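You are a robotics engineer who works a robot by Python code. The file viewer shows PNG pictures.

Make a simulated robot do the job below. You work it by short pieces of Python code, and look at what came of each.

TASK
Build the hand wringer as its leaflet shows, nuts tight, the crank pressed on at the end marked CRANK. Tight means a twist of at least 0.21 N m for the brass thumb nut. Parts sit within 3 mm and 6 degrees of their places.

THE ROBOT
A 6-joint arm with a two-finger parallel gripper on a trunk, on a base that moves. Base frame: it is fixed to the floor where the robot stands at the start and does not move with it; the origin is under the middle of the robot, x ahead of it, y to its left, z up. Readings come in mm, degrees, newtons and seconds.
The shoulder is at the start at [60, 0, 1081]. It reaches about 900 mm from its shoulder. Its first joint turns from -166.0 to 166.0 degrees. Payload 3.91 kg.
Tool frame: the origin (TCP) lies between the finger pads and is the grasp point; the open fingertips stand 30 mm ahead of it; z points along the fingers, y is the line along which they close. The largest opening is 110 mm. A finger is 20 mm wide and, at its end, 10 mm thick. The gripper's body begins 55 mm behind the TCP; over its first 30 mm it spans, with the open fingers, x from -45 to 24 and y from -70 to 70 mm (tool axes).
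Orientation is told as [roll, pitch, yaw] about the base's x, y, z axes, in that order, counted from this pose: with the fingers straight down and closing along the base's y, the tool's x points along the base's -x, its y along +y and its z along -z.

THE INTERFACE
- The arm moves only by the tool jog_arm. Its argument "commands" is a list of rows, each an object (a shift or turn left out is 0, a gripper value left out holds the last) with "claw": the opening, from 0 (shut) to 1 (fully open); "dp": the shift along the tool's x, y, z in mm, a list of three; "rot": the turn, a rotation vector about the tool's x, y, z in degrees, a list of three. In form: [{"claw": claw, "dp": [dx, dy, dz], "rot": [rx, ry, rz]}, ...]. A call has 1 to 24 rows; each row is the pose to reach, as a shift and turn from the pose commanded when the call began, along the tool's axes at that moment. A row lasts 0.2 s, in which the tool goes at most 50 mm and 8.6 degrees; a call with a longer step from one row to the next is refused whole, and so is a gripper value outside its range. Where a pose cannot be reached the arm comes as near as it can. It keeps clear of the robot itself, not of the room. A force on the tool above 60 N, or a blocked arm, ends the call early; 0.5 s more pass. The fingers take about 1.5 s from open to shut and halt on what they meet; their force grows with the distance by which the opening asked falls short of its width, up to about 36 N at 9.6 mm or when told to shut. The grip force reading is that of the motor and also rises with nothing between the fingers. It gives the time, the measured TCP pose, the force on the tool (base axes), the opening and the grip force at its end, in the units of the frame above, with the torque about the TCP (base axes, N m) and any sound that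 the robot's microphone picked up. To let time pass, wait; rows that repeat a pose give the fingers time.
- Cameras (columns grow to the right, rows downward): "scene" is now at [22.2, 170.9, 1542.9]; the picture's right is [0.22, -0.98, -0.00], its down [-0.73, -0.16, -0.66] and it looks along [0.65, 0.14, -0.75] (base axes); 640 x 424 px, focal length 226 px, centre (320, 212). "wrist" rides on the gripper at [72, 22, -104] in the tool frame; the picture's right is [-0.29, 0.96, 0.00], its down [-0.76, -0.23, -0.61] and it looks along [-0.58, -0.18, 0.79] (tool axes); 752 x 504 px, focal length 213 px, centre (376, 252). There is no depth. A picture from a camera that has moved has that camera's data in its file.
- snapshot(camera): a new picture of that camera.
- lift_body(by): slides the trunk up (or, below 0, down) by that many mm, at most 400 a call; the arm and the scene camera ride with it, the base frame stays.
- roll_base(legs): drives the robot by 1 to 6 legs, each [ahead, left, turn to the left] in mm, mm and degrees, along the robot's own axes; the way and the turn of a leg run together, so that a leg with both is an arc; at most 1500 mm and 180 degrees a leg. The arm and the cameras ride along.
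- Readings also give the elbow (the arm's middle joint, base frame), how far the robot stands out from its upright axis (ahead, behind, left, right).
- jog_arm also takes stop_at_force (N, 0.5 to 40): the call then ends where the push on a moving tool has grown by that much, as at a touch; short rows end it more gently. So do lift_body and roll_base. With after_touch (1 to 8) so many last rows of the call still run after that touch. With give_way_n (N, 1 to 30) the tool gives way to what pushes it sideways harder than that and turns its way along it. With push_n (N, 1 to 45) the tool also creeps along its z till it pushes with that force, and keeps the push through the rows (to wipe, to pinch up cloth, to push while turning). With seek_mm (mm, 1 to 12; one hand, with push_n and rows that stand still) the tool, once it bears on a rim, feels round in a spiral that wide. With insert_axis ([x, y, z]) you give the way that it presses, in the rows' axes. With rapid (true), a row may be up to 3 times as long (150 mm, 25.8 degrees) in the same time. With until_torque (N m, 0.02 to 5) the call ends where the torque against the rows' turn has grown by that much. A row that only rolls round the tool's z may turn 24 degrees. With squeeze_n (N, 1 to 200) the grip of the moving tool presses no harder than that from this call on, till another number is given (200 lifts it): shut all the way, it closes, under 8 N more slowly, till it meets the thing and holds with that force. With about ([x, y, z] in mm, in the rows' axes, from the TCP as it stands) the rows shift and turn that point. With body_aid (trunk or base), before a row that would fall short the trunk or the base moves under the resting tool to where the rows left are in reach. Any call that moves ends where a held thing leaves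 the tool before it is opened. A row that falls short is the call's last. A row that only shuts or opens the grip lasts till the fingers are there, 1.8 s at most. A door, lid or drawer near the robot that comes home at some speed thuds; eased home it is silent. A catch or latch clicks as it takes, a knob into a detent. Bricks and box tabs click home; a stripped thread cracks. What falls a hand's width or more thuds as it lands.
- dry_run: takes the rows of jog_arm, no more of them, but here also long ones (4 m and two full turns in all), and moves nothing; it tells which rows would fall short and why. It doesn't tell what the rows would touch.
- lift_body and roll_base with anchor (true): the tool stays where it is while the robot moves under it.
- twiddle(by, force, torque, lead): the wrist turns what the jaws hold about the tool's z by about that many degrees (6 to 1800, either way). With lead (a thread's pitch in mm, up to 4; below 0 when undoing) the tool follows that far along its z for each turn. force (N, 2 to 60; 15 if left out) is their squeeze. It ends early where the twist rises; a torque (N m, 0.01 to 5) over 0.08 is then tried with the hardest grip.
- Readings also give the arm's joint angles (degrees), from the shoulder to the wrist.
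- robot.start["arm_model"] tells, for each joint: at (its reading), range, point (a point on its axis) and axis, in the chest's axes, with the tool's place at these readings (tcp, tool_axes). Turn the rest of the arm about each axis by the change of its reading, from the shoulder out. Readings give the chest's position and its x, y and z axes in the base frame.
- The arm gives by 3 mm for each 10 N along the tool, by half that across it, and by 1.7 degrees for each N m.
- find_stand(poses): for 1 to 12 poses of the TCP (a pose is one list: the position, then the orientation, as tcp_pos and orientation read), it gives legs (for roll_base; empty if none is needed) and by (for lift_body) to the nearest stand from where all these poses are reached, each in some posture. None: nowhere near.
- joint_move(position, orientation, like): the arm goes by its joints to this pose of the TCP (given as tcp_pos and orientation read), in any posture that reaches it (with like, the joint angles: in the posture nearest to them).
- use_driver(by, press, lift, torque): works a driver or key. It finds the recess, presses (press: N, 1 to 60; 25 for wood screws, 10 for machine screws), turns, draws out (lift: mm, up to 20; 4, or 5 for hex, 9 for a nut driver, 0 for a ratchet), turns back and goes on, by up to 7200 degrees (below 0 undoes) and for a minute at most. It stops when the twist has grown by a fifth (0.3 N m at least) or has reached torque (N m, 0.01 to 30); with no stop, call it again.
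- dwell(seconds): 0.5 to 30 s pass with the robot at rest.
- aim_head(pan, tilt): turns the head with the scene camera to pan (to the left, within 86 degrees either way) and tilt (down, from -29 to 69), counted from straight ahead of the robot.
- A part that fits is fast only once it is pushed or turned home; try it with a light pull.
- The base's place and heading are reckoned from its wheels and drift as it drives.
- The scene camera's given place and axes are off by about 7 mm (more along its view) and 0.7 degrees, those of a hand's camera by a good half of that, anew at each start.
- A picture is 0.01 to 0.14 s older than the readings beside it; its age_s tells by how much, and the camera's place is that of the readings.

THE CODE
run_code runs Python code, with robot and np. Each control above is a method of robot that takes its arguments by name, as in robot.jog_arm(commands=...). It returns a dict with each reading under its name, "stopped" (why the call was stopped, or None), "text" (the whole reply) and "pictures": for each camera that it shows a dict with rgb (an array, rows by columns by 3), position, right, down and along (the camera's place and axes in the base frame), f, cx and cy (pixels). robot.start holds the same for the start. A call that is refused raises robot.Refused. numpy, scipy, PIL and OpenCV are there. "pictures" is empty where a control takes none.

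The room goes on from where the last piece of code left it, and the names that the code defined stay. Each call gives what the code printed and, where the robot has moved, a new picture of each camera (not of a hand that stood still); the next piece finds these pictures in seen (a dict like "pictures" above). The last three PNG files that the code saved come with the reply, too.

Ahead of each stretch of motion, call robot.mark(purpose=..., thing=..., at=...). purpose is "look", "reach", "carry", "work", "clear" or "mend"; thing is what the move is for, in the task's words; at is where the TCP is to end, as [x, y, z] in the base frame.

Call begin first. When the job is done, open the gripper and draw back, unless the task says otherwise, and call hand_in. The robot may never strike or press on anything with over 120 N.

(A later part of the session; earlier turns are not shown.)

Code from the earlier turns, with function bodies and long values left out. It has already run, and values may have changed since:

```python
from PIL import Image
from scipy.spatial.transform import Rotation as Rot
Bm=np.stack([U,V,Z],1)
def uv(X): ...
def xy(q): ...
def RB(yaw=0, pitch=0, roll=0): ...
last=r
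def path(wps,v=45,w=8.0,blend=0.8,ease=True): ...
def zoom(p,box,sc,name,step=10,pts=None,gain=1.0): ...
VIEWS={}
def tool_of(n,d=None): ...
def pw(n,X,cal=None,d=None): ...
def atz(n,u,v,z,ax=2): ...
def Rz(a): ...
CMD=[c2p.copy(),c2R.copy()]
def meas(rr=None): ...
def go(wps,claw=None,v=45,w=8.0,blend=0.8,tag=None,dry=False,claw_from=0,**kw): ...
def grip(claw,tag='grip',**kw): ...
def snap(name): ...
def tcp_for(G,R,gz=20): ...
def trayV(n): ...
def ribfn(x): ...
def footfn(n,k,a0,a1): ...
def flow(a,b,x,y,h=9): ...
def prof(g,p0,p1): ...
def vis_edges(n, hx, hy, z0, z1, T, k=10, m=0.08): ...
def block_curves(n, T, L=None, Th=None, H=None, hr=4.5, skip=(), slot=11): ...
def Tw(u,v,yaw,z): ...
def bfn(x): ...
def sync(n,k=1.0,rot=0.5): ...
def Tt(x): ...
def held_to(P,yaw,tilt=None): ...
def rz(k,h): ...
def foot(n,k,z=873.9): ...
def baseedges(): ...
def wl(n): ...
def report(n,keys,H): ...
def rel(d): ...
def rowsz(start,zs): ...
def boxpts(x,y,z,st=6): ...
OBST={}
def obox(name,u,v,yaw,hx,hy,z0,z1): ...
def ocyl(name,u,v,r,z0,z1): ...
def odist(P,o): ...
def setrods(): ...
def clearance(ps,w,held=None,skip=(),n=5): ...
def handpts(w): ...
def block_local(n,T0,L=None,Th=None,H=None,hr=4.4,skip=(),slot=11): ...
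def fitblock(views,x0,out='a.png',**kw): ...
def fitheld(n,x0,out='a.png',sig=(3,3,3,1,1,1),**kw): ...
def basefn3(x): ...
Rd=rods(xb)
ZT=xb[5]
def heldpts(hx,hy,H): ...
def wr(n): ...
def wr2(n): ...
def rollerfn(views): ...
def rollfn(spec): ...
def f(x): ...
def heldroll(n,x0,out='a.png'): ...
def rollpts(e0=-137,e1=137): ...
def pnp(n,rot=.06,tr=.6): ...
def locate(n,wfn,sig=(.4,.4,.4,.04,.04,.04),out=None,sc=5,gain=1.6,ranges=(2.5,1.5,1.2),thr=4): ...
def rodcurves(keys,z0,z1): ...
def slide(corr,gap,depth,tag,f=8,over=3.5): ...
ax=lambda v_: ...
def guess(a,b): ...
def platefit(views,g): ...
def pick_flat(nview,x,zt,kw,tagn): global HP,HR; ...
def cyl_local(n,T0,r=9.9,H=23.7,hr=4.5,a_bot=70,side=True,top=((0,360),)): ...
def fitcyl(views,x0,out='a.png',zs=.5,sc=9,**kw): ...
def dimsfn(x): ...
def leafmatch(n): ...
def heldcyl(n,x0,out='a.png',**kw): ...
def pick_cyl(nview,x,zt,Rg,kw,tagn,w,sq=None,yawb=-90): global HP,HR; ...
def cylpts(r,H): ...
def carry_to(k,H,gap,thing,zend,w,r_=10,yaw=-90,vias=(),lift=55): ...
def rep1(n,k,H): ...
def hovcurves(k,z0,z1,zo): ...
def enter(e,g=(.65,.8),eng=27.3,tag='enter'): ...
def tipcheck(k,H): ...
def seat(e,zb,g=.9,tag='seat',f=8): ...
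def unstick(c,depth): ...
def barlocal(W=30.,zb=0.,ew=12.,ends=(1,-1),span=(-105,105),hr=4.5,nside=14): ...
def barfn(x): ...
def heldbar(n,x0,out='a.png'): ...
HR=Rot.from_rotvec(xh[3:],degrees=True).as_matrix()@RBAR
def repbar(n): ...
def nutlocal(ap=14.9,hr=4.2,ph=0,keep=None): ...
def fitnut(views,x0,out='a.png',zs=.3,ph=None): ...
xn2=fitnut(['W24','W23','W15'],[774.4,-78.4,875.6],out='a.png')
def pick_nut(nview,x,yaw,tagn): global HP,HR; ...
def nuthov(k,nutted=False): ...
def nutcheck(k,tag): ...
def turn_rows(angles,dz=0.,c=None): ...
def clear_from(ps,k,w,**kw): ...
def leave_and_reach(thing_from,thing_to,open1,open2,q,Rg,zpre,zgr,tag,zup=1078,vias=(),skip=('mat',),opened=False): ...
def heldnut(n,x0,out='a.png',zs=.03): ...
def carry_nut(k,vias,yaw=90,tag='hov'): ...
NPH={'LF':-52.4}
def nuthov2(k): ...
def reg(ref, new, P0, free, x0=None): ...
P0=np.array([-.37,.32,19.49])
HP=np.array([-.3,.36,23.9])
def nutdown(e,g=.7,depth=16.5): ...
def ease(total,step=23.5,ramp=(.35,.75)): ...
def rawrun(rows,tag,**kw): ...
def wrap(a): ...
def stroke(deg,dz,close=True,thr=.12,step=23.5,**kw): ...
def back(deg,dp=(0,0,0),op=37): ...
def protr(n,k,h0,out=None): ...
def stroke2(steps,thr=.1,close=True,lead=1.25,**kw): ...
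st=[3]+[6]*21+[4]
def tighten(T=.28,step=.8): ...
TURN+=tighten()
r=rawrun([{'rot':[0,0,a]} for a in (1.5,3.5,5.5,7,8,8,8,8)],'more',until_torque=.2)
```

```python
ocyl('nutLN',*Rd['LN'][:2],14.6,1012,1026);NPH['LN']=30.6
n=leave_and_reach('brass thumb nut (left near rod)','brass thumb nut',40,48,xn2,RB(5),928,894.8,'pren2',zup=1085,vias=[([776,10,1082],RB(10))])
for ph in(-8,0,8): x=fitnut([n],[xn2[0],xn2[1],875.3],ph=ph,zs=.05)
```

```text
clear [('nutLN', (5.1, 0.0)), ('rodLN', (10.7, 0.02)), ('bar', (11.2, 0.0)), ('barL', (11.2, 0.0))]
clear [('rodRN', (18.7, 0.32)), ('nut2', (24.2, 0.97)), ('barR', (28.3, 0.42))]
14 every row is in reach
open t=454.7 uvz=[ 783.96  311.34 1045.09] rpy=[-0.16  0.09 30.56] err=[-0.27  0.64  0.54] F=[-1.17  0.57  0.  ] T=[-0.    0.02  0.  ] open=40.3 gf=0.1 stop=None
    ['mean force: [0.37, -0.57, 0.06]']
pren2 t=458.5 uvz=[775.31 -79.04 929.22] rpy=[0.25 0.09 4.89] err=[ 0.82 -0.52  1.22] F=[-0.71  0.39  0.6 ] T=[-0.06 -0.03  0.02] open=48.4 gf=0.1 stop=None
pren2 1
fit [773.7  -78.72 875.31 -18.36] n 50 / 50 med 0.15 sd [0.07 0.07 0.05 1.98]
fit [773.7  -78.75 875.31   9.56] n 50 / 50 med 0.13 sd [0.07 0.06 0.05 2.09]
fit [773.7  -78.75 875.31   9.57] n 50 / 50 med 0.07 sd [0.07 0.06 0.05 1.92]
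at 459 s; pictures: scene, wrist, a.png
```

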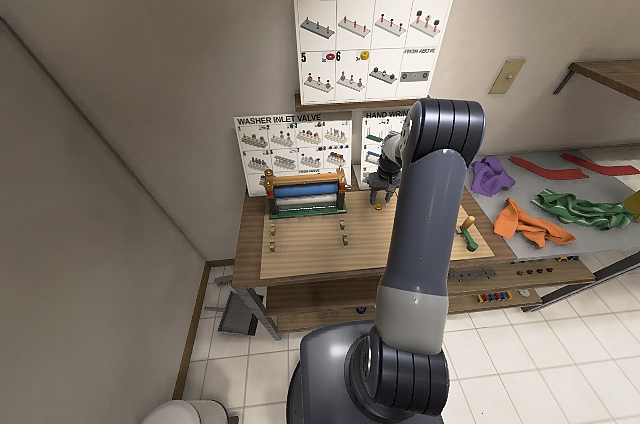

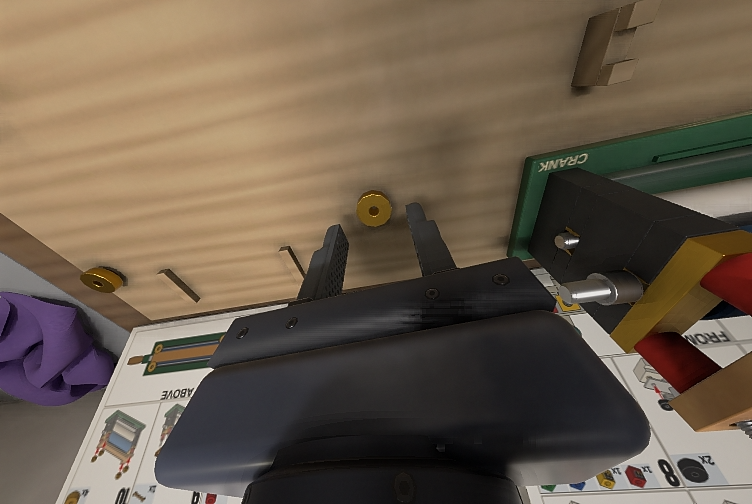

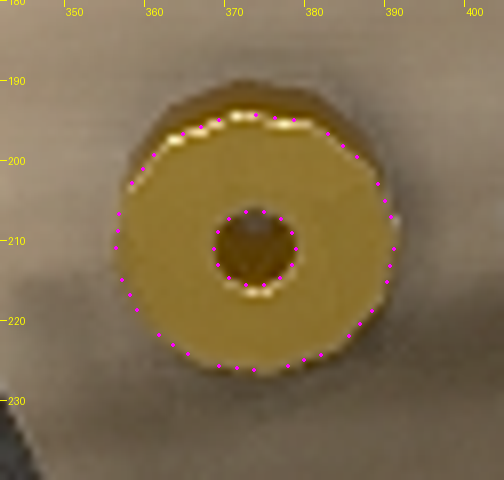

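```python
xn2=x
def pick_nut(nview,x,yaw,tagn):
    global HP,HR
    sync(nview,.8,.6);Rg=RB(yaw)
    r=go([([x[0],x[1],894.3],Rg)],v=15,blend=.7,tag='in '+tagn)
    r=grip(0,squeeze_n=200);n=snap(tagn+'g')
    p,R=tool_of(n);alt=(np.array([x[0],x[1],875.3])-p)@R;HR=(Bm.T@RB(0)).T.copy()
    HR=Rot.from_rotvec(.5*Rot.from_matrix(R.T@Rz(yaw)@HR.T).as_rotvec()*[1,1,0]).as_matrix()@HR
    HP=heldnut(n,[alt[0],0,alt[2]],out=None);print('alt',alt,'HP',HP)
    assert abs(r['opening']-28.5)<1.5 and np.abs(HP-alt)[[0,2]].max()<2
    sync(n,.6,.3)
def carry_nut(k,vias,yaw=90,tag='hov',h=22):
    p0=uv(CMD[0]);R_=CMD[1].copy()
    wp=[(p0+[0,0,14],R_),(p0+[0,0,50],R_)]+[held_to(q,y) for q,y in vias]+[held_to(rz(k,ZT+h)+[0,0,18],yaw),held_to(rz(k,ZT+h),yaw)]
    v=[5,30]+[45]*len(vias)+[38,10]
    assert clearance(path(wp,v),28.3,cylpts(14.6,13.5),skip=('mat',))>3;assert go(wp,v=v,dry=True)
    robot.mark(purpose='carry',thing='brass thumb nut',at=list(xy(rz(k,1050))))
    go(wp,v=v,tag=tag);n=snap(tag);leafmatch(n);return n
pick_nut('pren2',xn2,9.5,'n2');del OBST['nut2']
n=carry_nut('RF',[([805,-25,1062],55)],tag='hovn2')
d=locate(n,nuthov2('RF'),out='b.png',sc=9);print(d)
print(reg('hovn1',n,P0,[0,1,2],list(HP-P0)))
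HP=heldnut(n,HP);e=rep1(n,'RF',13.5)
```

```text
in n2 t=459.6 uvz=[774.08 -78.78 895.66] rpy=[ 0.08 -0.2   9.33] err=[ 0.38 -0.03  1.36] F=[-0.21  0.3   0.3 ] T=[-0.02 -0.01 -0.01] open=48.4 gf=0.1 stop=None
grip t=460.8 uvz=[773.69 -78.07 895.78] rpy=[ 0.13 -0.01  9.68] err=[-0.01  0.68  1.48] F=[-0.26 -0.11  0.6 ] T=[ 0.    0.03 -0.02] open=28.3 gf=36.5 stop=None
    ['mean force: [0.0, -0.22, -0.32]']
fit [-1.32 -0.07 20.34  0.08] n 31 / 32 med 0.28 sd [0.08 0.09 0.03 2.27]
alt [-0.34 -0.62 20.34] HP [-1.32 -0.07 20.34]
clear [('rodRF', (13.9, 0.97)), ('bar', (26.0, 0.97)), ('barR', (26.0, 0.97)), ('pin', (27.0, 0.06)), ('rodRN', (28.8, 0.97))]
18 every row is in reach
hovn2 t=464.7 uvz=[ 837.36   66.13 1072.7 ] rpy=[ 0.02  0.31 90.01] err=[-0.14  0.27 -0.12] F=[ 0.37 -0.15 -1.2 ] T=[0.02 0.01 0.  ] open=28.3 gf=36.1 stop=None
hovn2 12
pnp [-0.24  0.26 -0.14  0.01  0.01 -0.04]
fit [ 0.28  0.22 -0.19  0.01  0.01 -0.04] n 29 / 30 med 0.13 sd [0.11 0.2  0.36 0.04 0.04 0.04]
[ 0.28  0.22 -0.19  0.01  0.01 -0.04]
(array([-1.11, -0.23,  0.96]), np.float32(0.651807))
fit [-1.43 -0.05 20.34 -0.28] n 31 / 32 med 0.23 sd [0.1  0.09 0.03 2.37]
hole - tip [0.13 0.41 7.74] tilt [-0.07  0.26]
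at 465 s; pictures: scene, wrist, b.png, a.png
```

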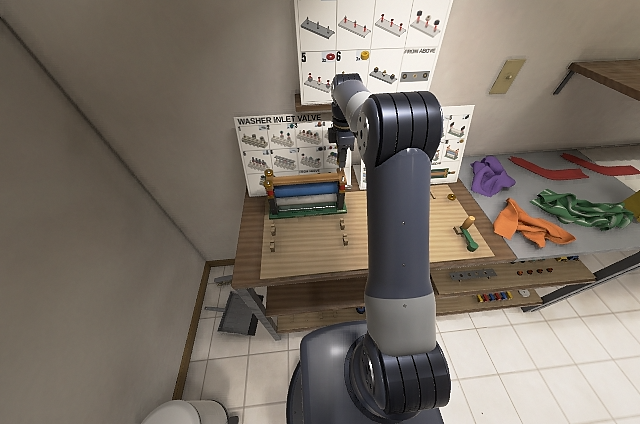

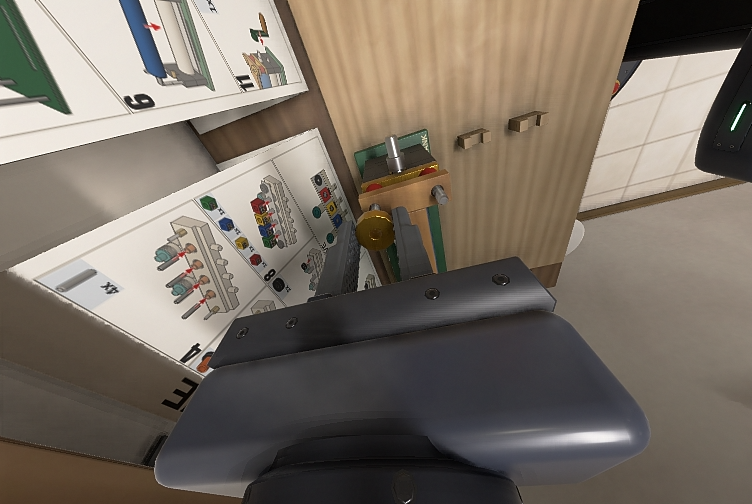

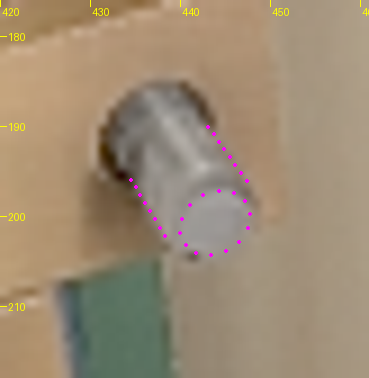

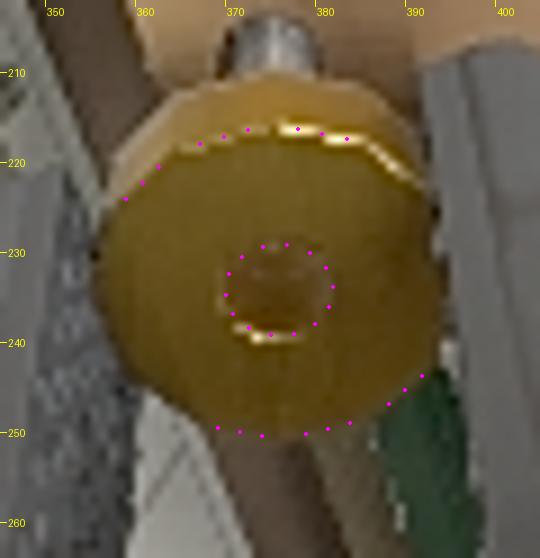

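```python
nutdown(e,g=.4);n=snap('n2touch');zoom(VIEWS[n],(340,180,470,270),7,'a.png',gain=1.5);print(last['joint angles'])
```

```text
nut down t=468.3 uvz=[ 837.87   66.32 1051.3 ] rpy=[ 0.12  0.3  89.97] err=[0.42 0.64 2.72] F=[ 0.82 -1.18  0.3 ] T=[ 0.02 -0.01  0.02] open=28.3 gf=35.4 stop=stopped in row 15: the force on the tool changed by as much as was asked; the commanded pose now lies on the row's line, as far along as the tool got
    ["stopped in row 15: the force on the tool changed by as much as was asked; the commanded pose now lies on the row's line, as far along as the tool got"]
went 21.4 gap 7.7
[-0.4, 47.5, 0.0, 53.3, -0.3, 79.3, -89.3]
at 468 s; pictures: scene, wrist, a.png
```

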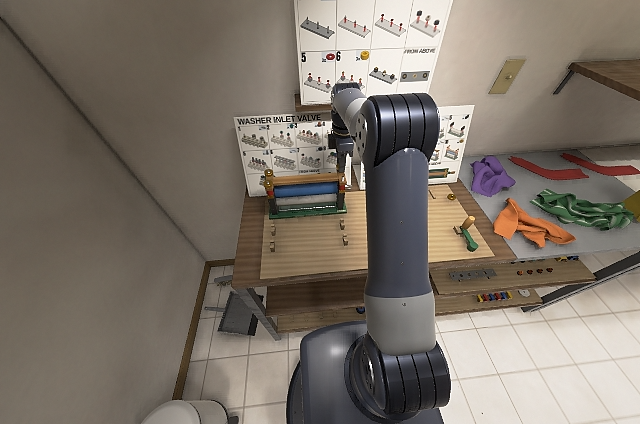

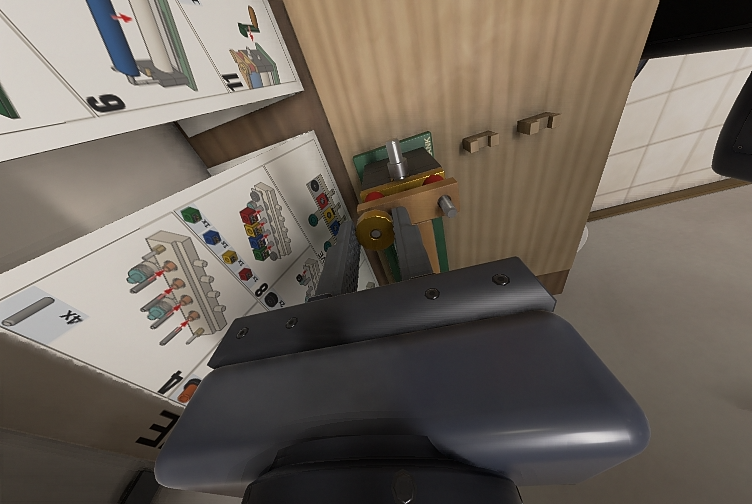

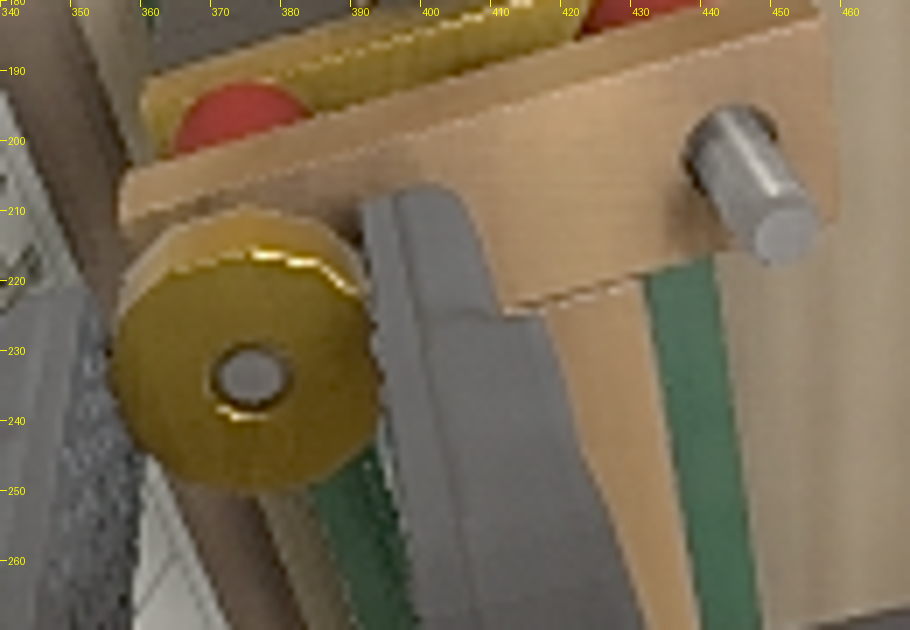

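```python
def first_stroke(c,dz=1.1):
    deg=164-last['joint angles'][-1];c=np.array([c[0],c[1],0.])
    rows=[{'rot':[0,0,wrap(a)],'dp':[float(x) for x in c-Rz(a)@c+[0,0,dz*a/deg]]} for a in ease(deg,23)]
    j=last['joint angles'][-1];r=rawrun(rows,'stroke1',until_torque=.15);return r['joint angles'][-1]-j
def run_down(k,c,tag):
    robot.mark(purpose='work',thing='brass thumb nut on its rod',at=list(xy(rz(k,1045.5))))
    T=first_stroke(c);assert not last['stopped']
    dz=float(np.clip(uv(meas()[0])[2]-1049.6,-1,5))
    back(330,dp=(c[0],c[1],dz));protr(snap(tag+'s1'),k,1)
    for i in range(3):
        T+=stroke(330,1.15,squeeze_n=14);assert not last['stopped'] and np.linalg.norm(last['force'])<8
        back(330 if i<2 else 300);protr(snap(tag+'s%d'%(i+2)),k,T/288+.2,'a.png');print('turned',T)
    return T
TURN=run_down('RF',(-1.1,0),'n2')
```

```text
stroke1 t=471.2 uvz=[ 837.59   67.99 1050.11] rpy=[   0.2    -0.05 -163.29] err=[-1.33  0.25 -0.08] F=[-0.48 -3.14  0.3 ] T=[-0.01  0.02  0.06] open=28.3 gf=36.2 stop=None
    j7 164.0 [0.0, -330.0]
back t=475.2 uvz=[ 837.6    67.07 1049.84] rpy=[  0.07  -0.02 166.94] err=[-0.26 -0.34  0.15] F=[-0.32  0.02 -0.3 ] T=[-0.01 -0.01  0.01] open=37.1 gf=0.0 stop=None
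    j7 -166.4 [330.0, 0.0]
n2s1 tip in tool [-0.55 -0.03] 18.8 protr 1.19
stroke t=479.7 uvz=[ 837.68   66.92 1048.54] rpy=[   0.19   -0.05 -163.49] err=[-0.18 -0.49 -0.  ] F=[-1.42 -1.7   0.2 ] T=[-0.01 -0.01  0.04] open=28.4 gf=12.6 stop=None
    j7 164.2 [0.0, -330.0]
back t=483.8 uvz=[ 836.47   67.53 1049.3 ] rpy=[  0.21   0.01 166.76] err=[-1.39  0.13  0.77] F=[-0.15 -0.37  0.5 ] T=[0.03 0.01 0.01] open=36.5 gf=0.1 stop=None
    j7 -166.0 [330.0, 0.0]
n2s2 tip in tool [0.47 0.51] 18.5 protr 2.39
turned 583.9000000000001
stroke t=488.0 uvz=[ 836.76   66.37 1047.77] rpy=[   0.12   -0.34 -163.49] err=[-1.1  -1.03  0.38] F=[-3.37 -1.47  0.2 ] T=[0.01 0.06 0.03] open=28.4 gf=13.6 stop=None
    j7 164.1 [0.0, -330.0]
back t=492.0 uvz=[ 837.11   67.11 1048.  ] rpy=[  0.26   0.   166.81] err=[-0.75 -0.29  0.61] F=[ 0.82 -0.11  0.3 ] T=[ 0.01 -0.03  0.01] open=36.9 gf=0.1 stop=None
    j7 -166.1 [330.0, 0.0]
n2s3 tip in tool [-0.51  0.15] 17.3 protr 3.71
turned 914.0000000000001
stroke t=496.5 uvz=[ 837.16   67.42 1046.81] rpy=[   0.32    0.14 -163.44] err=[-0.7   0.03  0.57] F=[ 2.53 -0.67  2.3 ] T=[-0.01 -0.02  0.01] open=28.6 gf=12.0 stop=None
    j7 164.2 [0.0, -330.0]
back t=500.9 uvz=[ 837.5    67.5  1046.71] rpy=[  0.18   0.14 136.57] err=[-0.36  0.1   0.47] F=[ 0.24 -0.2  -0.5 ] T=[-0.03 -0.04  0.03] open=36.9 gf=0.1 stop=None
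    j7 -135.8 [300.0, -30.0]
n2s4 tip in tool [-0.52  0.64] 16.0 protr 3.7
turned 1244.3000000000002
at 501 s; pictures: scene, wrist, a.png
```

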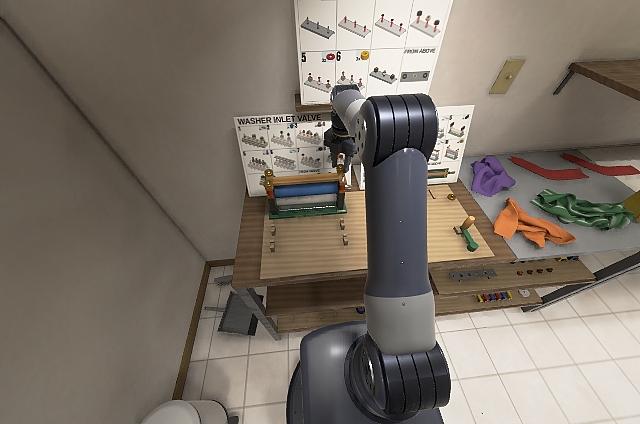

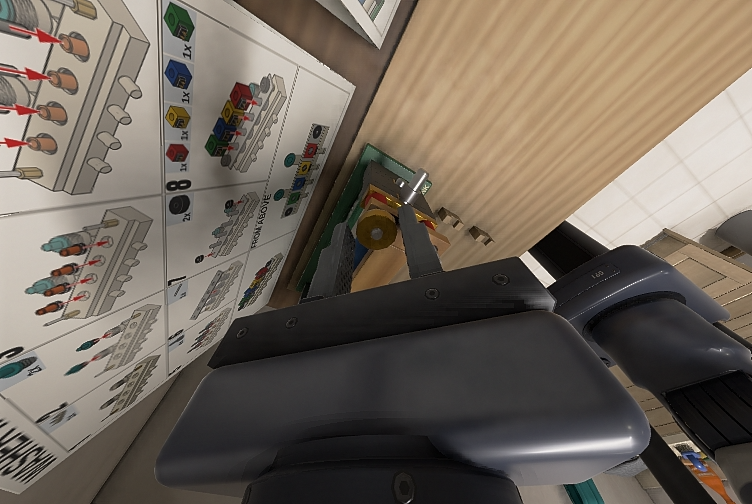

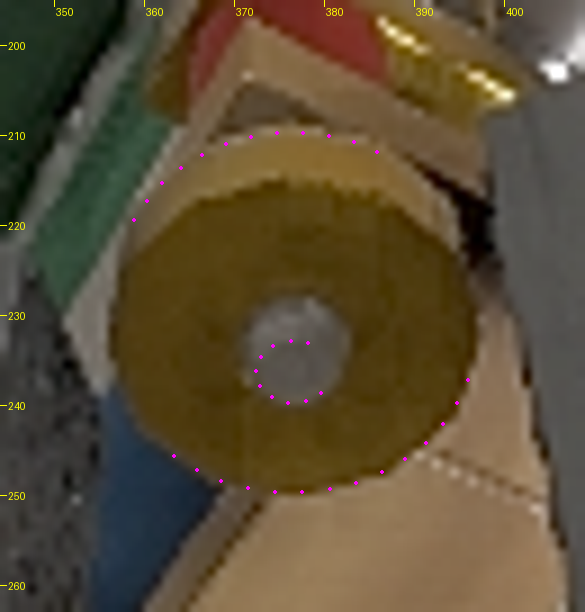

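```python
def final_stroke(total):
    tail=[12,10,8,7,6,6,5,5,5,4,4,3,2]
    head=list(np.diff(np.r_[0,np.cumsum([8,18]+[(total-sum(tail)-26)/6]*6)]))
    assert max(head)<24
    d=stroke2(head+tail,thr=.33,squeeze_n=200);return d
TURN+=final_stroke(1468-TURN);print(TURN)
```

```text
stroke t=507.0 uvz=[ 836.46   67.05 1045.66] rpy=[ -0.2   -0.44 -81.12] err=[-1.4  -0.34  0.2 ] F=[-0.24 -0.87  0.1 ] T=[-0.06 -0.06 -0.17] open=28.2 gf=36.0 stop=stopped in row 21: the torque grew by the amount asked; the commanded pose is now the measured one
    ['stopped in row 21: the torque grew by the amount asked; the commanded pose is now the measured one']
    j7 81.9 [90.0, -250.0]
1462.0000000000002
at 507 s; pictures: scene, wrist
```

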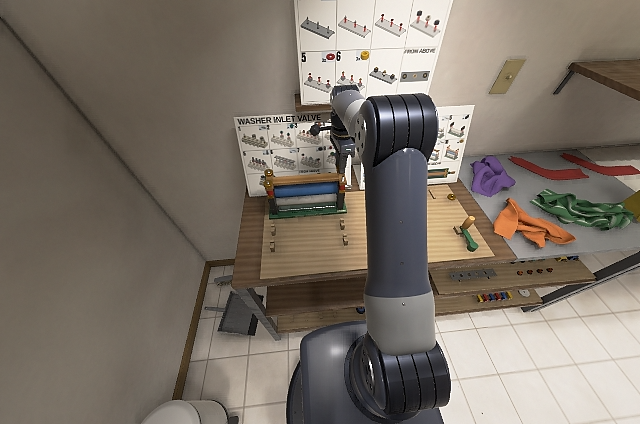

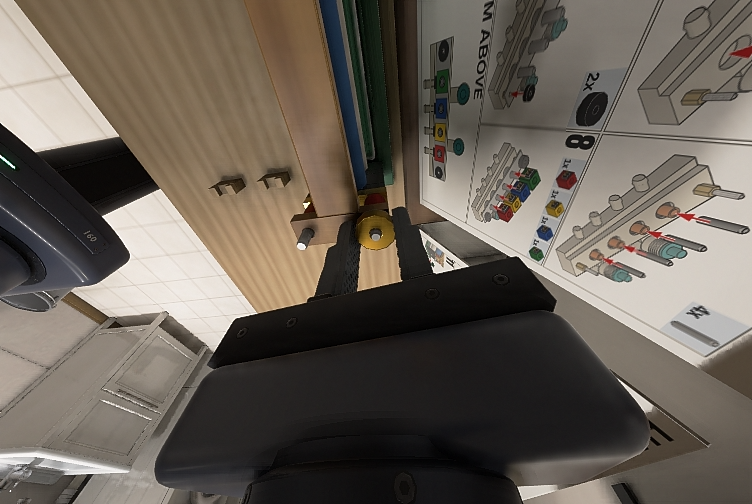

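```python
r=rawrun([{'rot':[0,0,a]} for a in (1,2.2,3.2,4,4,4)],'more')
```

```text
more t=508.3 uvz=[ 836.64   67.32 1046.11] rpy=[ -0.29  -0.4  -84.17] err=[0.19 0.27 0.45] F=[-1.35 -0.97  0.2 ] T=[-0.01  0.1   0.29] open=28.2 gf=36.4 stop=None
    ['mean force: [-0.98, -1.04, 0.33]']
    j7 85.0 [80.0, -250.0]
at 508 s; pictures: scene, wrist
```

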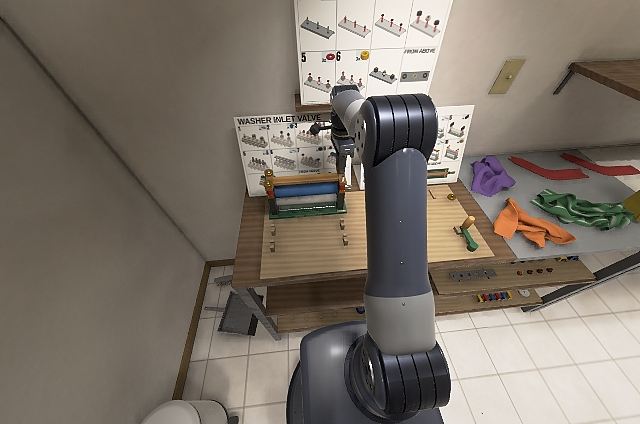

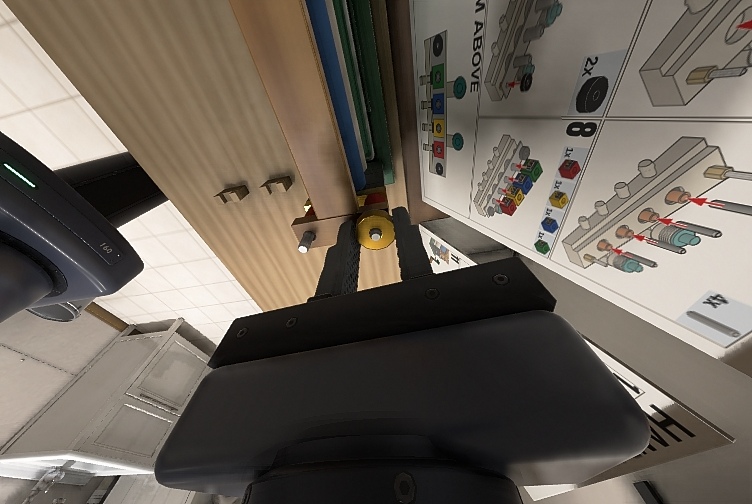

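```python
ocyl('nutRF',*Rd['RF'][:2],14.6,1012,1026);NPH['RF']=-84.2
n=leave_and_reach('brass thumb nut (right far rod)','brass thumb nut',40,48,[792.5,-381.5],RB(8),928,894.8,'pren3',zup=1085,vias=[([825,-30,1075],RB(-65))])
for ph in(-8,0,8): x=fitnut([n],[792.5,-381.5,875.3],ph=ph,zs=.05)
```

```text
clear [('nutRF', (4.3, 0.0)), ('bar', (11.6, 0.0)), ('barR', (11.6, 0.0)), ('rodRF', (14.1, 0.02))]
clear [('nut3', (23.8, 0.98)), ('strip2', (37.2, 0.98)), ('nutRF', (83.5, 0.0))]
17 every row is in reach
open t=509.5 uvz=[ 836.44   66.88 1046.96] rpy=[ -0.29  -0.49 -84.76] err=[-0.01 -0.17  1.3 ] F=[ 0.39 -0.37 -0.4 ] T=[-0.01  0.02  0.02] open=40.2 gf=0.0 stop=None
    ['mean force: [0.13, -0.3, -0.11]']
pren3 t=514.0 uvz=[ 794.7  -381.36  927.12] rpy=[ 0.1  -0.02  8.04] err=[ 2.2   0.14 -0.88] F=[-0.57 -0.63  0.5 ] T=[-0.01 -0.01 -0.01] open=48.3 gf=0.2 stop=None
pren3 2
fit [ 792.31 -379.7   875.32  -10.2 ] n 50 / 50 med 0.25 sd [0.09 0.07 0.05 2.32]
fit [ 792.33 -379.69  875.31    6.76] n 50 / 50 med 0.17 sd [0.07 0.06 0.05 2.19]
fit [ 792.32 -379.69  875.31    7.41] n 50 / 50 med 0.16 sd [0.07 0.06 0.05 2.11]
at 514 s; pictures: scene, wrist, a.png
```

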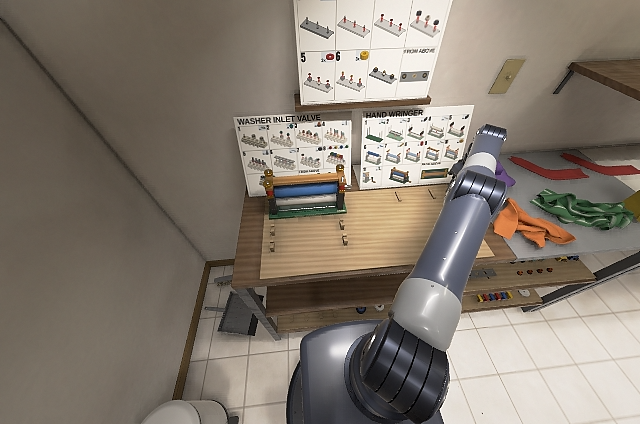

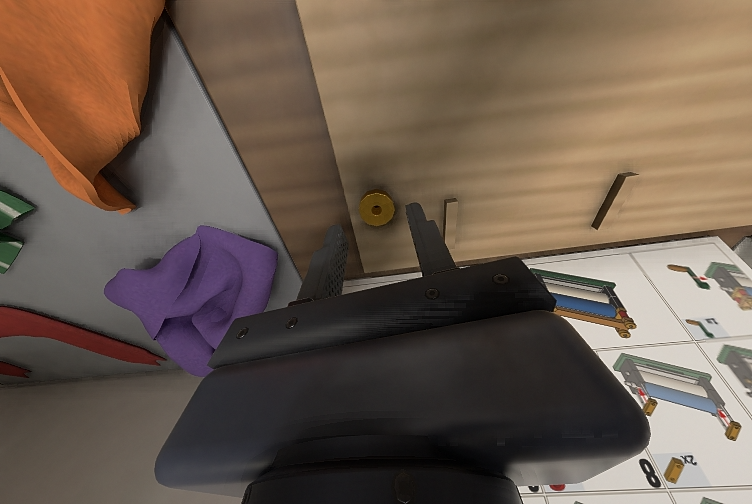

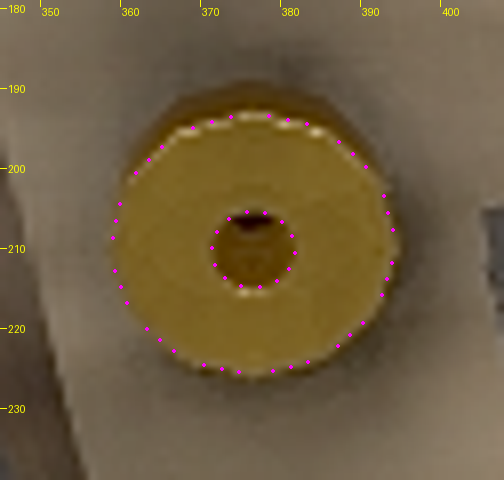

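```python
xn3=x
pick_nut('pren3',xn3,7.5,'n3');del OBST['nut3']
n=carry_nut('RN',[([785,-25,1066],75)],tag='hovn3')
d=locate(n,nuthov2('RN'),out='b.png',sc=9);print(d)
print(reg('hovn1',n,P0,[0,1,2],list(HP-P0)))
HP=heldnut(n,HP);e=rep1(n,'RN',13.5)
```

```text
in n3 t=515.1 uvz=[ 793.3  -380.27  893.31] rpy=[0.16 0.03 8.04] err=[ 0.99 -0.58 -0.99] F=[-0.47  0.18  0.2 ] T=[ 0.01 -0.01  0.01] open=48.3 gf=0.0 stop=None
grip t=515.9 uvz=[ 793.48 -380.05  893.46] rpy=[ 0.1  -0.19  7.63] err=[ 1.16 -0.36 -0.84] F=[ 0.74 -0.29 -0.1 ] T=[-0.01 -0.04  0.01] open=28.4 gf=36.3 stop=None
    ['mean force: [0.22, 0.05, 0.07]']
fit [ 1.4   0.07 18.2   0.  ] n 31 / 32 med 0.17 sd [0.07 0.09 0.03 1.99]
alt [ 1.31  0.25 18.2 ] HP [ 1.4   0.07 18.2 ]
clear [('rodRN', (13.9, 0.98)), ('nutRF', (21.1, 0.98)), ('bar', (26.0, 0.98)), ('barR', (26.0, 0.98)), ('rodRF', (27.9, 0.98))]
19 every row is in reach
hovn3 t=517.9 uvz=[ 792.19 -317.05  969.35] rpy=[ 0.   -0.22 19.58] err=[   8.56 -385.74 -101.33] F=[0.67 0.06 0.6 ] T=[-0.01  0.01  0.04] open=0.2 gf=27.8 stop=stopped in row 8: the held thing left the tool; the commanded pose is now the measured one
    ['stopped in row 8: the held thing left the tool; the commanded pose is now the measured one']
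hovn3 8
pnp [ 0.6   0.38 -0.23 -0.06 -0.04 -0.01]
numpy/_core/fromnumeric.py:3860: RuntimeWarning: Mean of empty slice.
  return _methods._mean(a, axis=axis, dtype=dtype,
numpy/_core/_methods.py:144: RuntimeWarning: invalid value encountered in scalar divide
  ret = ret.dtype.type(ret / rcount)
fit [ 0.6   0.38 -0.23 -0.06 -0.04 -0.01] n 0 / 50 med nan sd [0.4  0.4  0.4  0.04 0.04 0.04]
[ 0.6   0.38 -0.23 -0.06 -0.04 -0.01]
(array([-23.73,  -3.82,   2.4 ]), np.float32(0.87795585))
fit [ 1.5  -1.18 18.2   0.39] n 11 / 32 med 0.25 sd [0.16 0.22 0.03 2.48]
hole - tip [   8.16 -385.39  -92.68] tilt [-0.13  0.08]
at 518 s; pictures: scene, wrist, b.png, a.png
```

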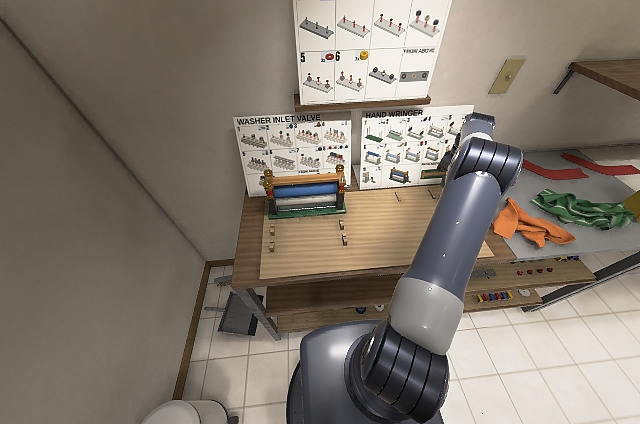

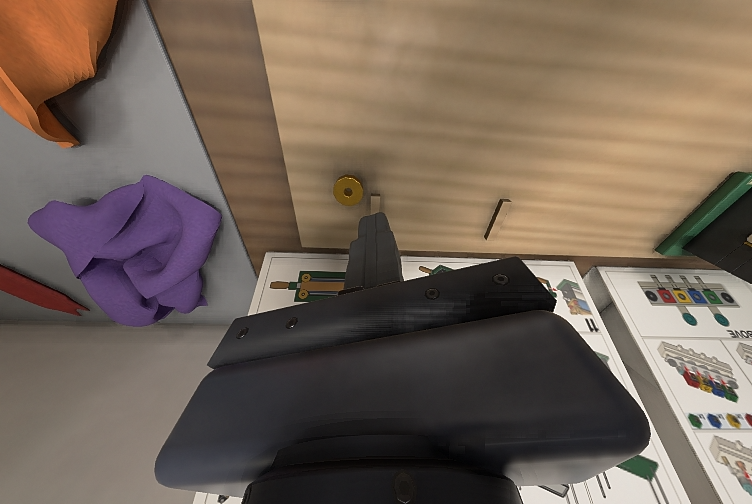

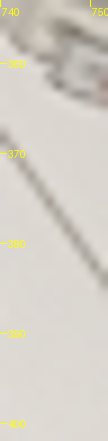

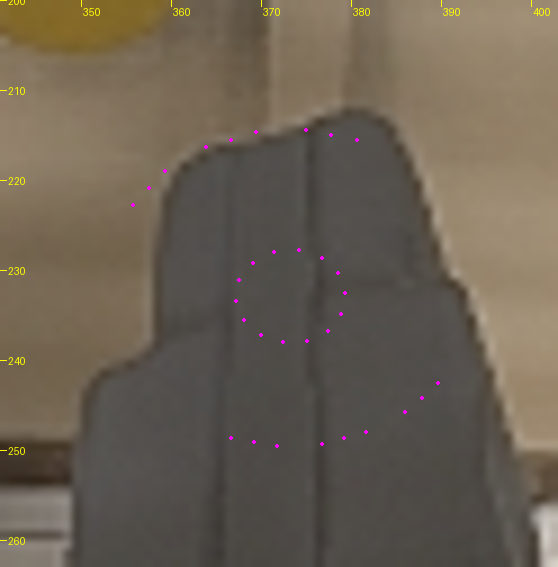

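```python
print(last['text'])
VIEWS['hovn3']['d']=pnp('hovn3')
x=fitnut(['hovn3'],[792.3,-379.7,875.3],ph=7,zs=.05,out='b.png')
x2=fitnut(['hovn3','pren3'],[792.3,-379.7,875.3],ph=7,zs=2,out=None)
ims=[zoom(VIEWS['n3g'],(345,195,410,260),8,None,gain=1.5),zoom(VIEWS['n2g'],(345,195,410,260),8,None,gain=1.5)]
c=pw('n0g',[584.6,187,870]);print(c)
ims.append(zoom(VIEWS['n0g'],(435,250,468,283),16,None,gain=1.5))
S=seen['scene'];print(S.keys())
W_=Image.new('RGB',(520*3,528))
for i,im in enumerate(ims): W_.paste(im,(i*520,0))
W_.save('a.png')
```

```text
time_s: 517.9
tcp_pos: [853.6, -4.6, 969.2]
orientation: [0.0, -0.2, 41.1]
force: [0.6, 0.3, 0.6]
wrist_torque: [-0.01, 0.01, 0.04]
opening: 0.2
grasp_force: 27.8
joint angles: [35.8, 66.0, 0.0, 32.8, 0.2, 81.0, -55.2]
elbow: [534.3, 74.7, 1256.5]
joints allow a turn about the tool's z of: [220.0, -110.0]
trunk travel left (down, up): [-521.0, 69.0]
robot x, y, heading: [165.1, 133.0, 21.7]
stands out: [641.0, 296.0, 296.0, 440.0]
chest position: [168.3, 130.5, 1080.9]
chest axes: [[0.9292, 0.3696, -0.0012], [-0.3696, 0.9292, 0.0008], [0.0014, -0.0003, 1.0]]
head pan, tilt: [-6.0, 50.0]
stopped in row 8: the held thing left the tool; the commanded pose is now the measured one
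fit [ 791.63 -378.44  875.3    24.32] n 9 / 50 med 0.35 sd [0.19 0.35 0.05 7.61]
fit [ 791.37 -379.61  877.31    6.93] n 55 / 100 med 0.08 sd [0.24 0.06 0.5  1.75]
[624.94 193.48]
dict_keys(['position', 'right', 'down', 'along', 'f', 'cx', 'cy', 'age_s', 'rgb'])
at 518 s; pictures: b.png, a.png
```

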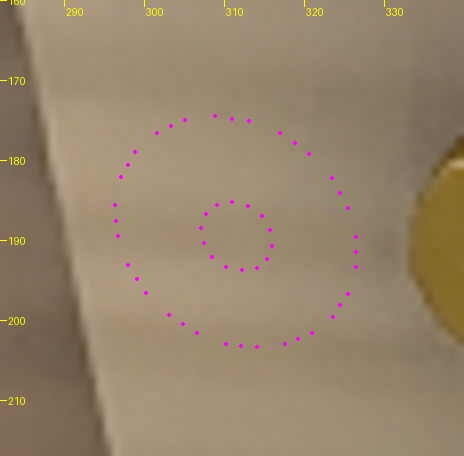

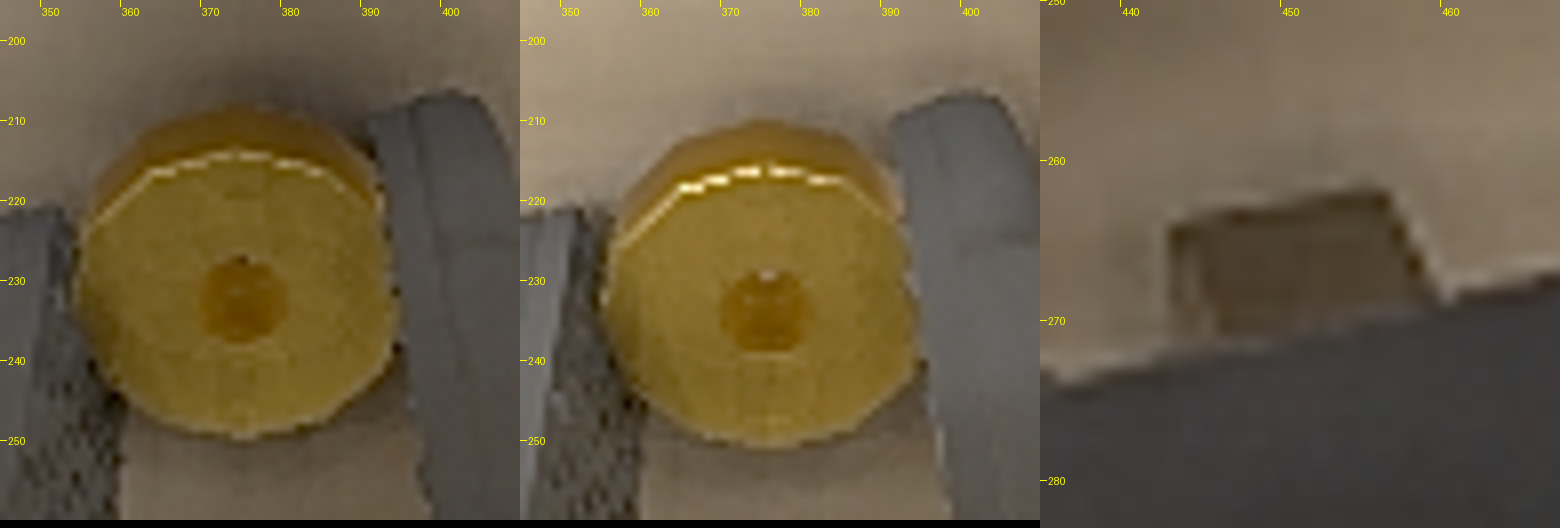

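```python
q=atz('hovn3',347.6,191.5,875.3);print(q)
for ph in(-10,0,10): x=fitnut(['hovn3'],[q[0],q[1],875.3],ph=ph,zs=.05,out='b.png')
xn3=x
zoom(VIEWS['hovn3'],(320,165,395,225),12,'a.png',gain=1.3)
for px in[(371,195),(381,195),(371,212),(380,211)]: print(atz('hovn3',*px,870),atz('hovn3',*px,862))
for px in[(445,199),(457,199),(446,246),(454,246)]: print(atz('pren3',*px,870),atz('pren3',*px,862))
zoom(VIEWS['pren3'],(430,185,480,255),10,'c.png',gain=1.3)
```

```text
[ 792.2  -343.32  875.3 ]
fit [ 792.94 -342.9   875.31   -7.56] n 50 / 50 med 0.16 sd [0.08 0.07 0.05 2.33]
fit [ 792.93 -342.89  875.31   -5.57] n 50 / 50 med 0.16 sd [0.08 0.08 0.05 2.51]
fit [ 792.9  -342.89  875.31   15.27] n 50 / 50 med 0.18 sd [0.09 0.08 0.05 2.47]
[ 797.09 -320.11  870.  ] [ 800.38 -320.07  862.  ]
[ 796.7  -309.86  870.  ] [ 799.97 -309.43  862.  ]
[ 816.25 -319.55  870.  ] [ 820.27 -319.49  862.  ]
[ 814.71 -309.9   870.  ] [ 818.66 -309.47  862.  ]
[ 794.02 -322.46  870.  ] [ 797.85 -320.18  862.  ]
[ 795.64 -312.58  870.  ] [ 799.56 -309.83  862.  ]
[ 843.02 -319.73  870.  ] [ 849.21 -317.32  862.  ]
[ 844.31 -312.06  870.  ] [ 850.56 -309.28  862.  ]
at 518 s; pictures: b.png, a.png, c.png
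```

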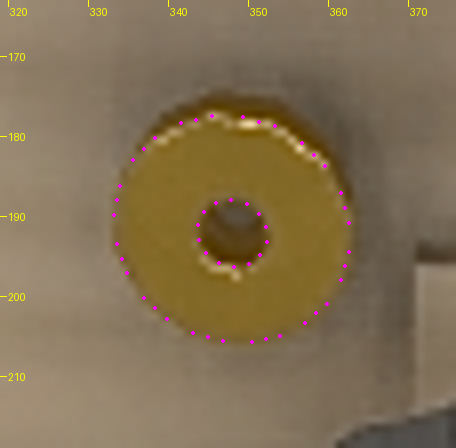

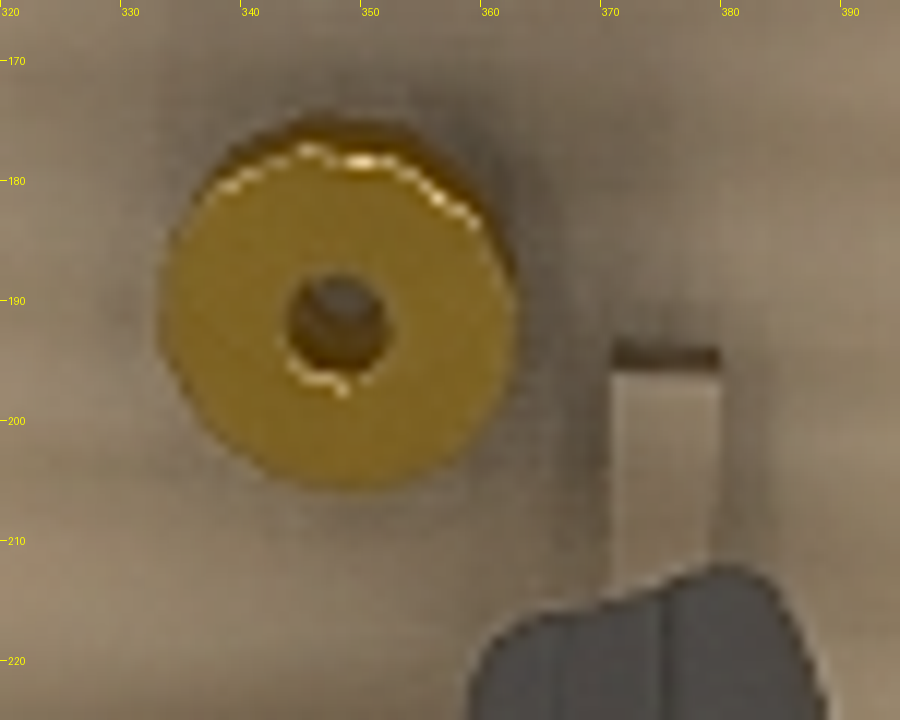

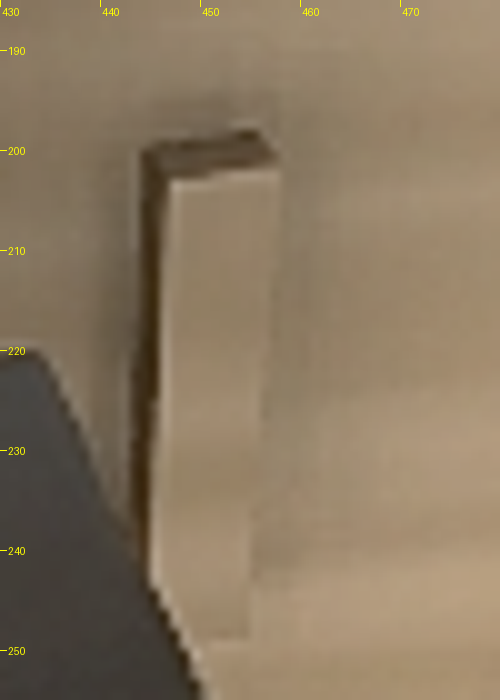

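```python
ocyl('nut3',792.9,-342.9,15,860,875.5);obox('strip2',824,-315,0,26,5.5,860,870.5)
wp=[([793,-341,945],RB(70)),([792.9,-342.9,928],RB(80))];v=[20,12]
assert clearance(path(wp,v),46,skip=('mat',))>3;assert go(wp,v=v,dry=True)
robot.mark(purpose='mend',thing='brass thumb nut (dropped)',at=list(xy([792.9,-342.9,894])))
go(wp,v=v,claw=46/110,tag='pren3b');n=snap('pren3b');leafmatch(n);VIEWS[n]['d']=pnp(n)
for ph in(-20,-10,0): x=fitnut([n],[792.9,-342.9,875.3],ph=ph,zs=.05)
```

```text
clear [('nut3', (23.9, 0.9)), ('strip2', (32.1, 0.9)), ('leaflet', (72.0, 0.9)), ('crankh', (84.7, 0.9)), ('strip1', (122.8, 0.0))]
10 every row is in reach
pren3b t=520.4 uvz=[ 792.09 -344.31  927.3 ] rpy=[-0.07 -0.13 79.93] err=[-0.81 -1.41 -0.7 ] F=[ 1.02 -0.4  -0.3 ] T=[ 0.    0.03 -0.02] open=45.5 gf=0.1 stop=None
pren3b 1
fit [ 793.08 -342.6   875.31  -13.89] n 50 / 50 med 0.19 sd [0.07 0.07 0.05 1.79]
fit [ 793.11 -342.61  875.31   -5.41] n 50 / 50 med 0.15 sd [0.06 0.06 0.05 1.8 ]
fit [ 793.09 -342.61  875.31   -5.22] n 50 / 50 med 0.12 sd [0.06 0.06 0.05 1.79]
at 520 s; pictures: scene, wrist, a.png
```

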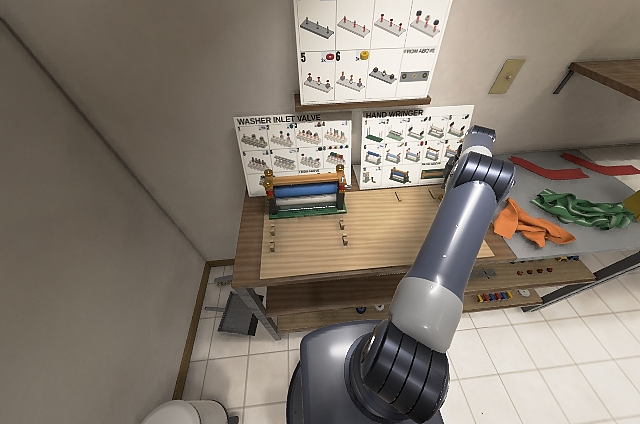

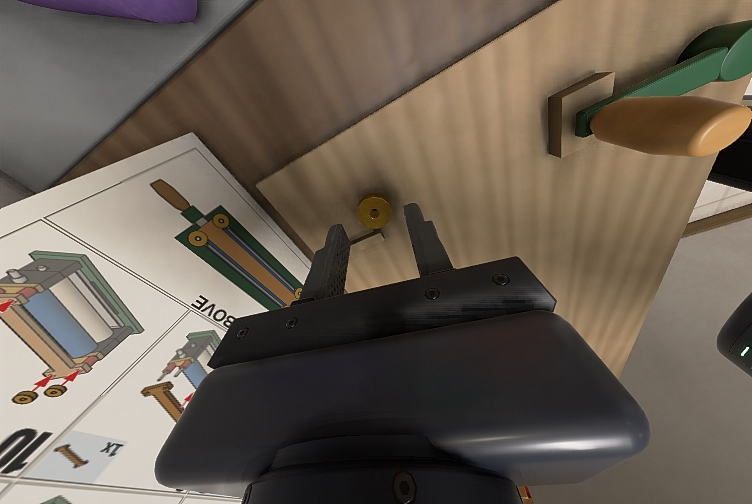

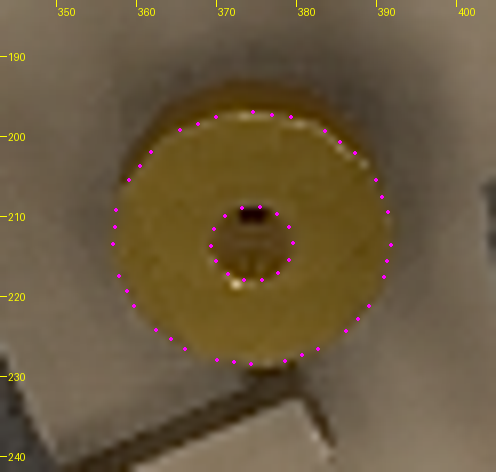

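```python
xn3=x
assert clearance(path([([x[0],x[1],894.3],RB(84.7))],15),46,skip=('mat',))>3
pick_nut('pren3b',xn3,84.7,'n3b');del OBST['nut3']
p0=uv(CMD[0]);R_=CMD[1].copy();k='RN'
wp=[(p0+[0,0,12],R_),(p0+[0,12,32],R_),held_to([788,-160,930],86),held_to([785,-20,1064],89),held_to(rz(k,ZT+22)+[0,0,16],90),held_to(rz(k,ZT+22),90)]
v=[8,18,34,34,28,10]
ps=path(wp,v,blend=1.2);print(len(ps))
assert clearance(ps,28.3,cylpts(14.6,13.5),skip=('mat',))>3;assert go(wp,v=v,blend=1.2,dry=True)
robot.mark(purpose='carry',thing='brass thumb nut',at=list(xy(rz(k,1050))))
r=go(wp,v=v,blend=1.2,tag='hovn3b');assert not r['stopped']
n=snap('hovn3b');leafmatch(n)
d=locate(n,nuthov2('RN'),out='b.png',sc=9);print(d)
print(reg('hovn1',n,P0,[0,1,2],list(HP-P0)))
HP=heldnut(n,HP);e=rep1(n,'RN',13.5)
```

```text
clear [('nut3', (7.9, 0.83)), ('strip2', (14.3, 0.83)), ('leaflet', (60.2, 0.83)), ('crankh', (75.7, 0.83)), ('strip1', (140.0, 0.83))]
in n3b t=521.5 uvz=[ 792.92 -344.21  895.52] rpy=[ 0.01  0.1  84.65] err=[-0.18 -1.6   1.22] F=[-0.54  0.54  0.6 ] T=[-0.01 -0.04 -0.01] open=45.5 gf=0.0 stop=None
grip t=522.3 uvz=[ 793.09 -344.28  895.85] rpy=[ 0.05  0.1  84.65] err=[-0.   -1.67  1.55] F=[ 0.06 -0.13  0.8 ] T=[-0.04 -0.02  0.  ] open=28.2 gf=36.3 stop=None
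    ['mean force: [0.27, 0.03, 0.4]']
fit [ 0.03  0.2  19.76 -0.17] n 28 / 32 med 0.18 sd [0.08 0.1  0.03 2.22]
alt [-1.48  0.21 19.76] HP [ 0.03  0.2  19.76]
21
clear [('strip2', (8.7, 0.02)), ('rodRN', (13.9, 0.98)), ('nutRF', (22.2, 0.98)), ('bar', (26.0, 0.98)), ('barR', (26.0, 0.98))]
21 every row is in reach
hovn3b t=527.6 uvz=[ 784.69   67.59 1071.41] rpy=[ 0.21  0.21 89.62] err=[ 0.93  0.23 -0.83] F=[ 1.06  0.23 -0.9 ] T=[ 0.01 -0.02 -0.04] open=28.2 gf=36.2 stop=None
hovn3b 13
pnp [-0.06  0.49  0.41 -0.01 -0.01 -0.  ]
fit [ 0.31  0.39  0.09 -0.01 -0.01 -0.  ] n 45 / 50 med 0.16 sd [0.21 0.2  0.39 0.04 0.04 0.04]
[ 0.31  0.39  0.09 -0.01 -0.01 -0.  ]
(array([0.48, 0.03, 0.24]), np.float32(0.73526794))
fit [ 0.14  0.04 19.76 -0.3 ] n 28 / 32 med 0.09 sd [0.08 0.09 0.03 1.93]
hole - tip [1.16 0.69 7.6 ] tilt [0.12 0.2 ]
at 528 s; pictures: scene, wrist, b.png, a.png
```

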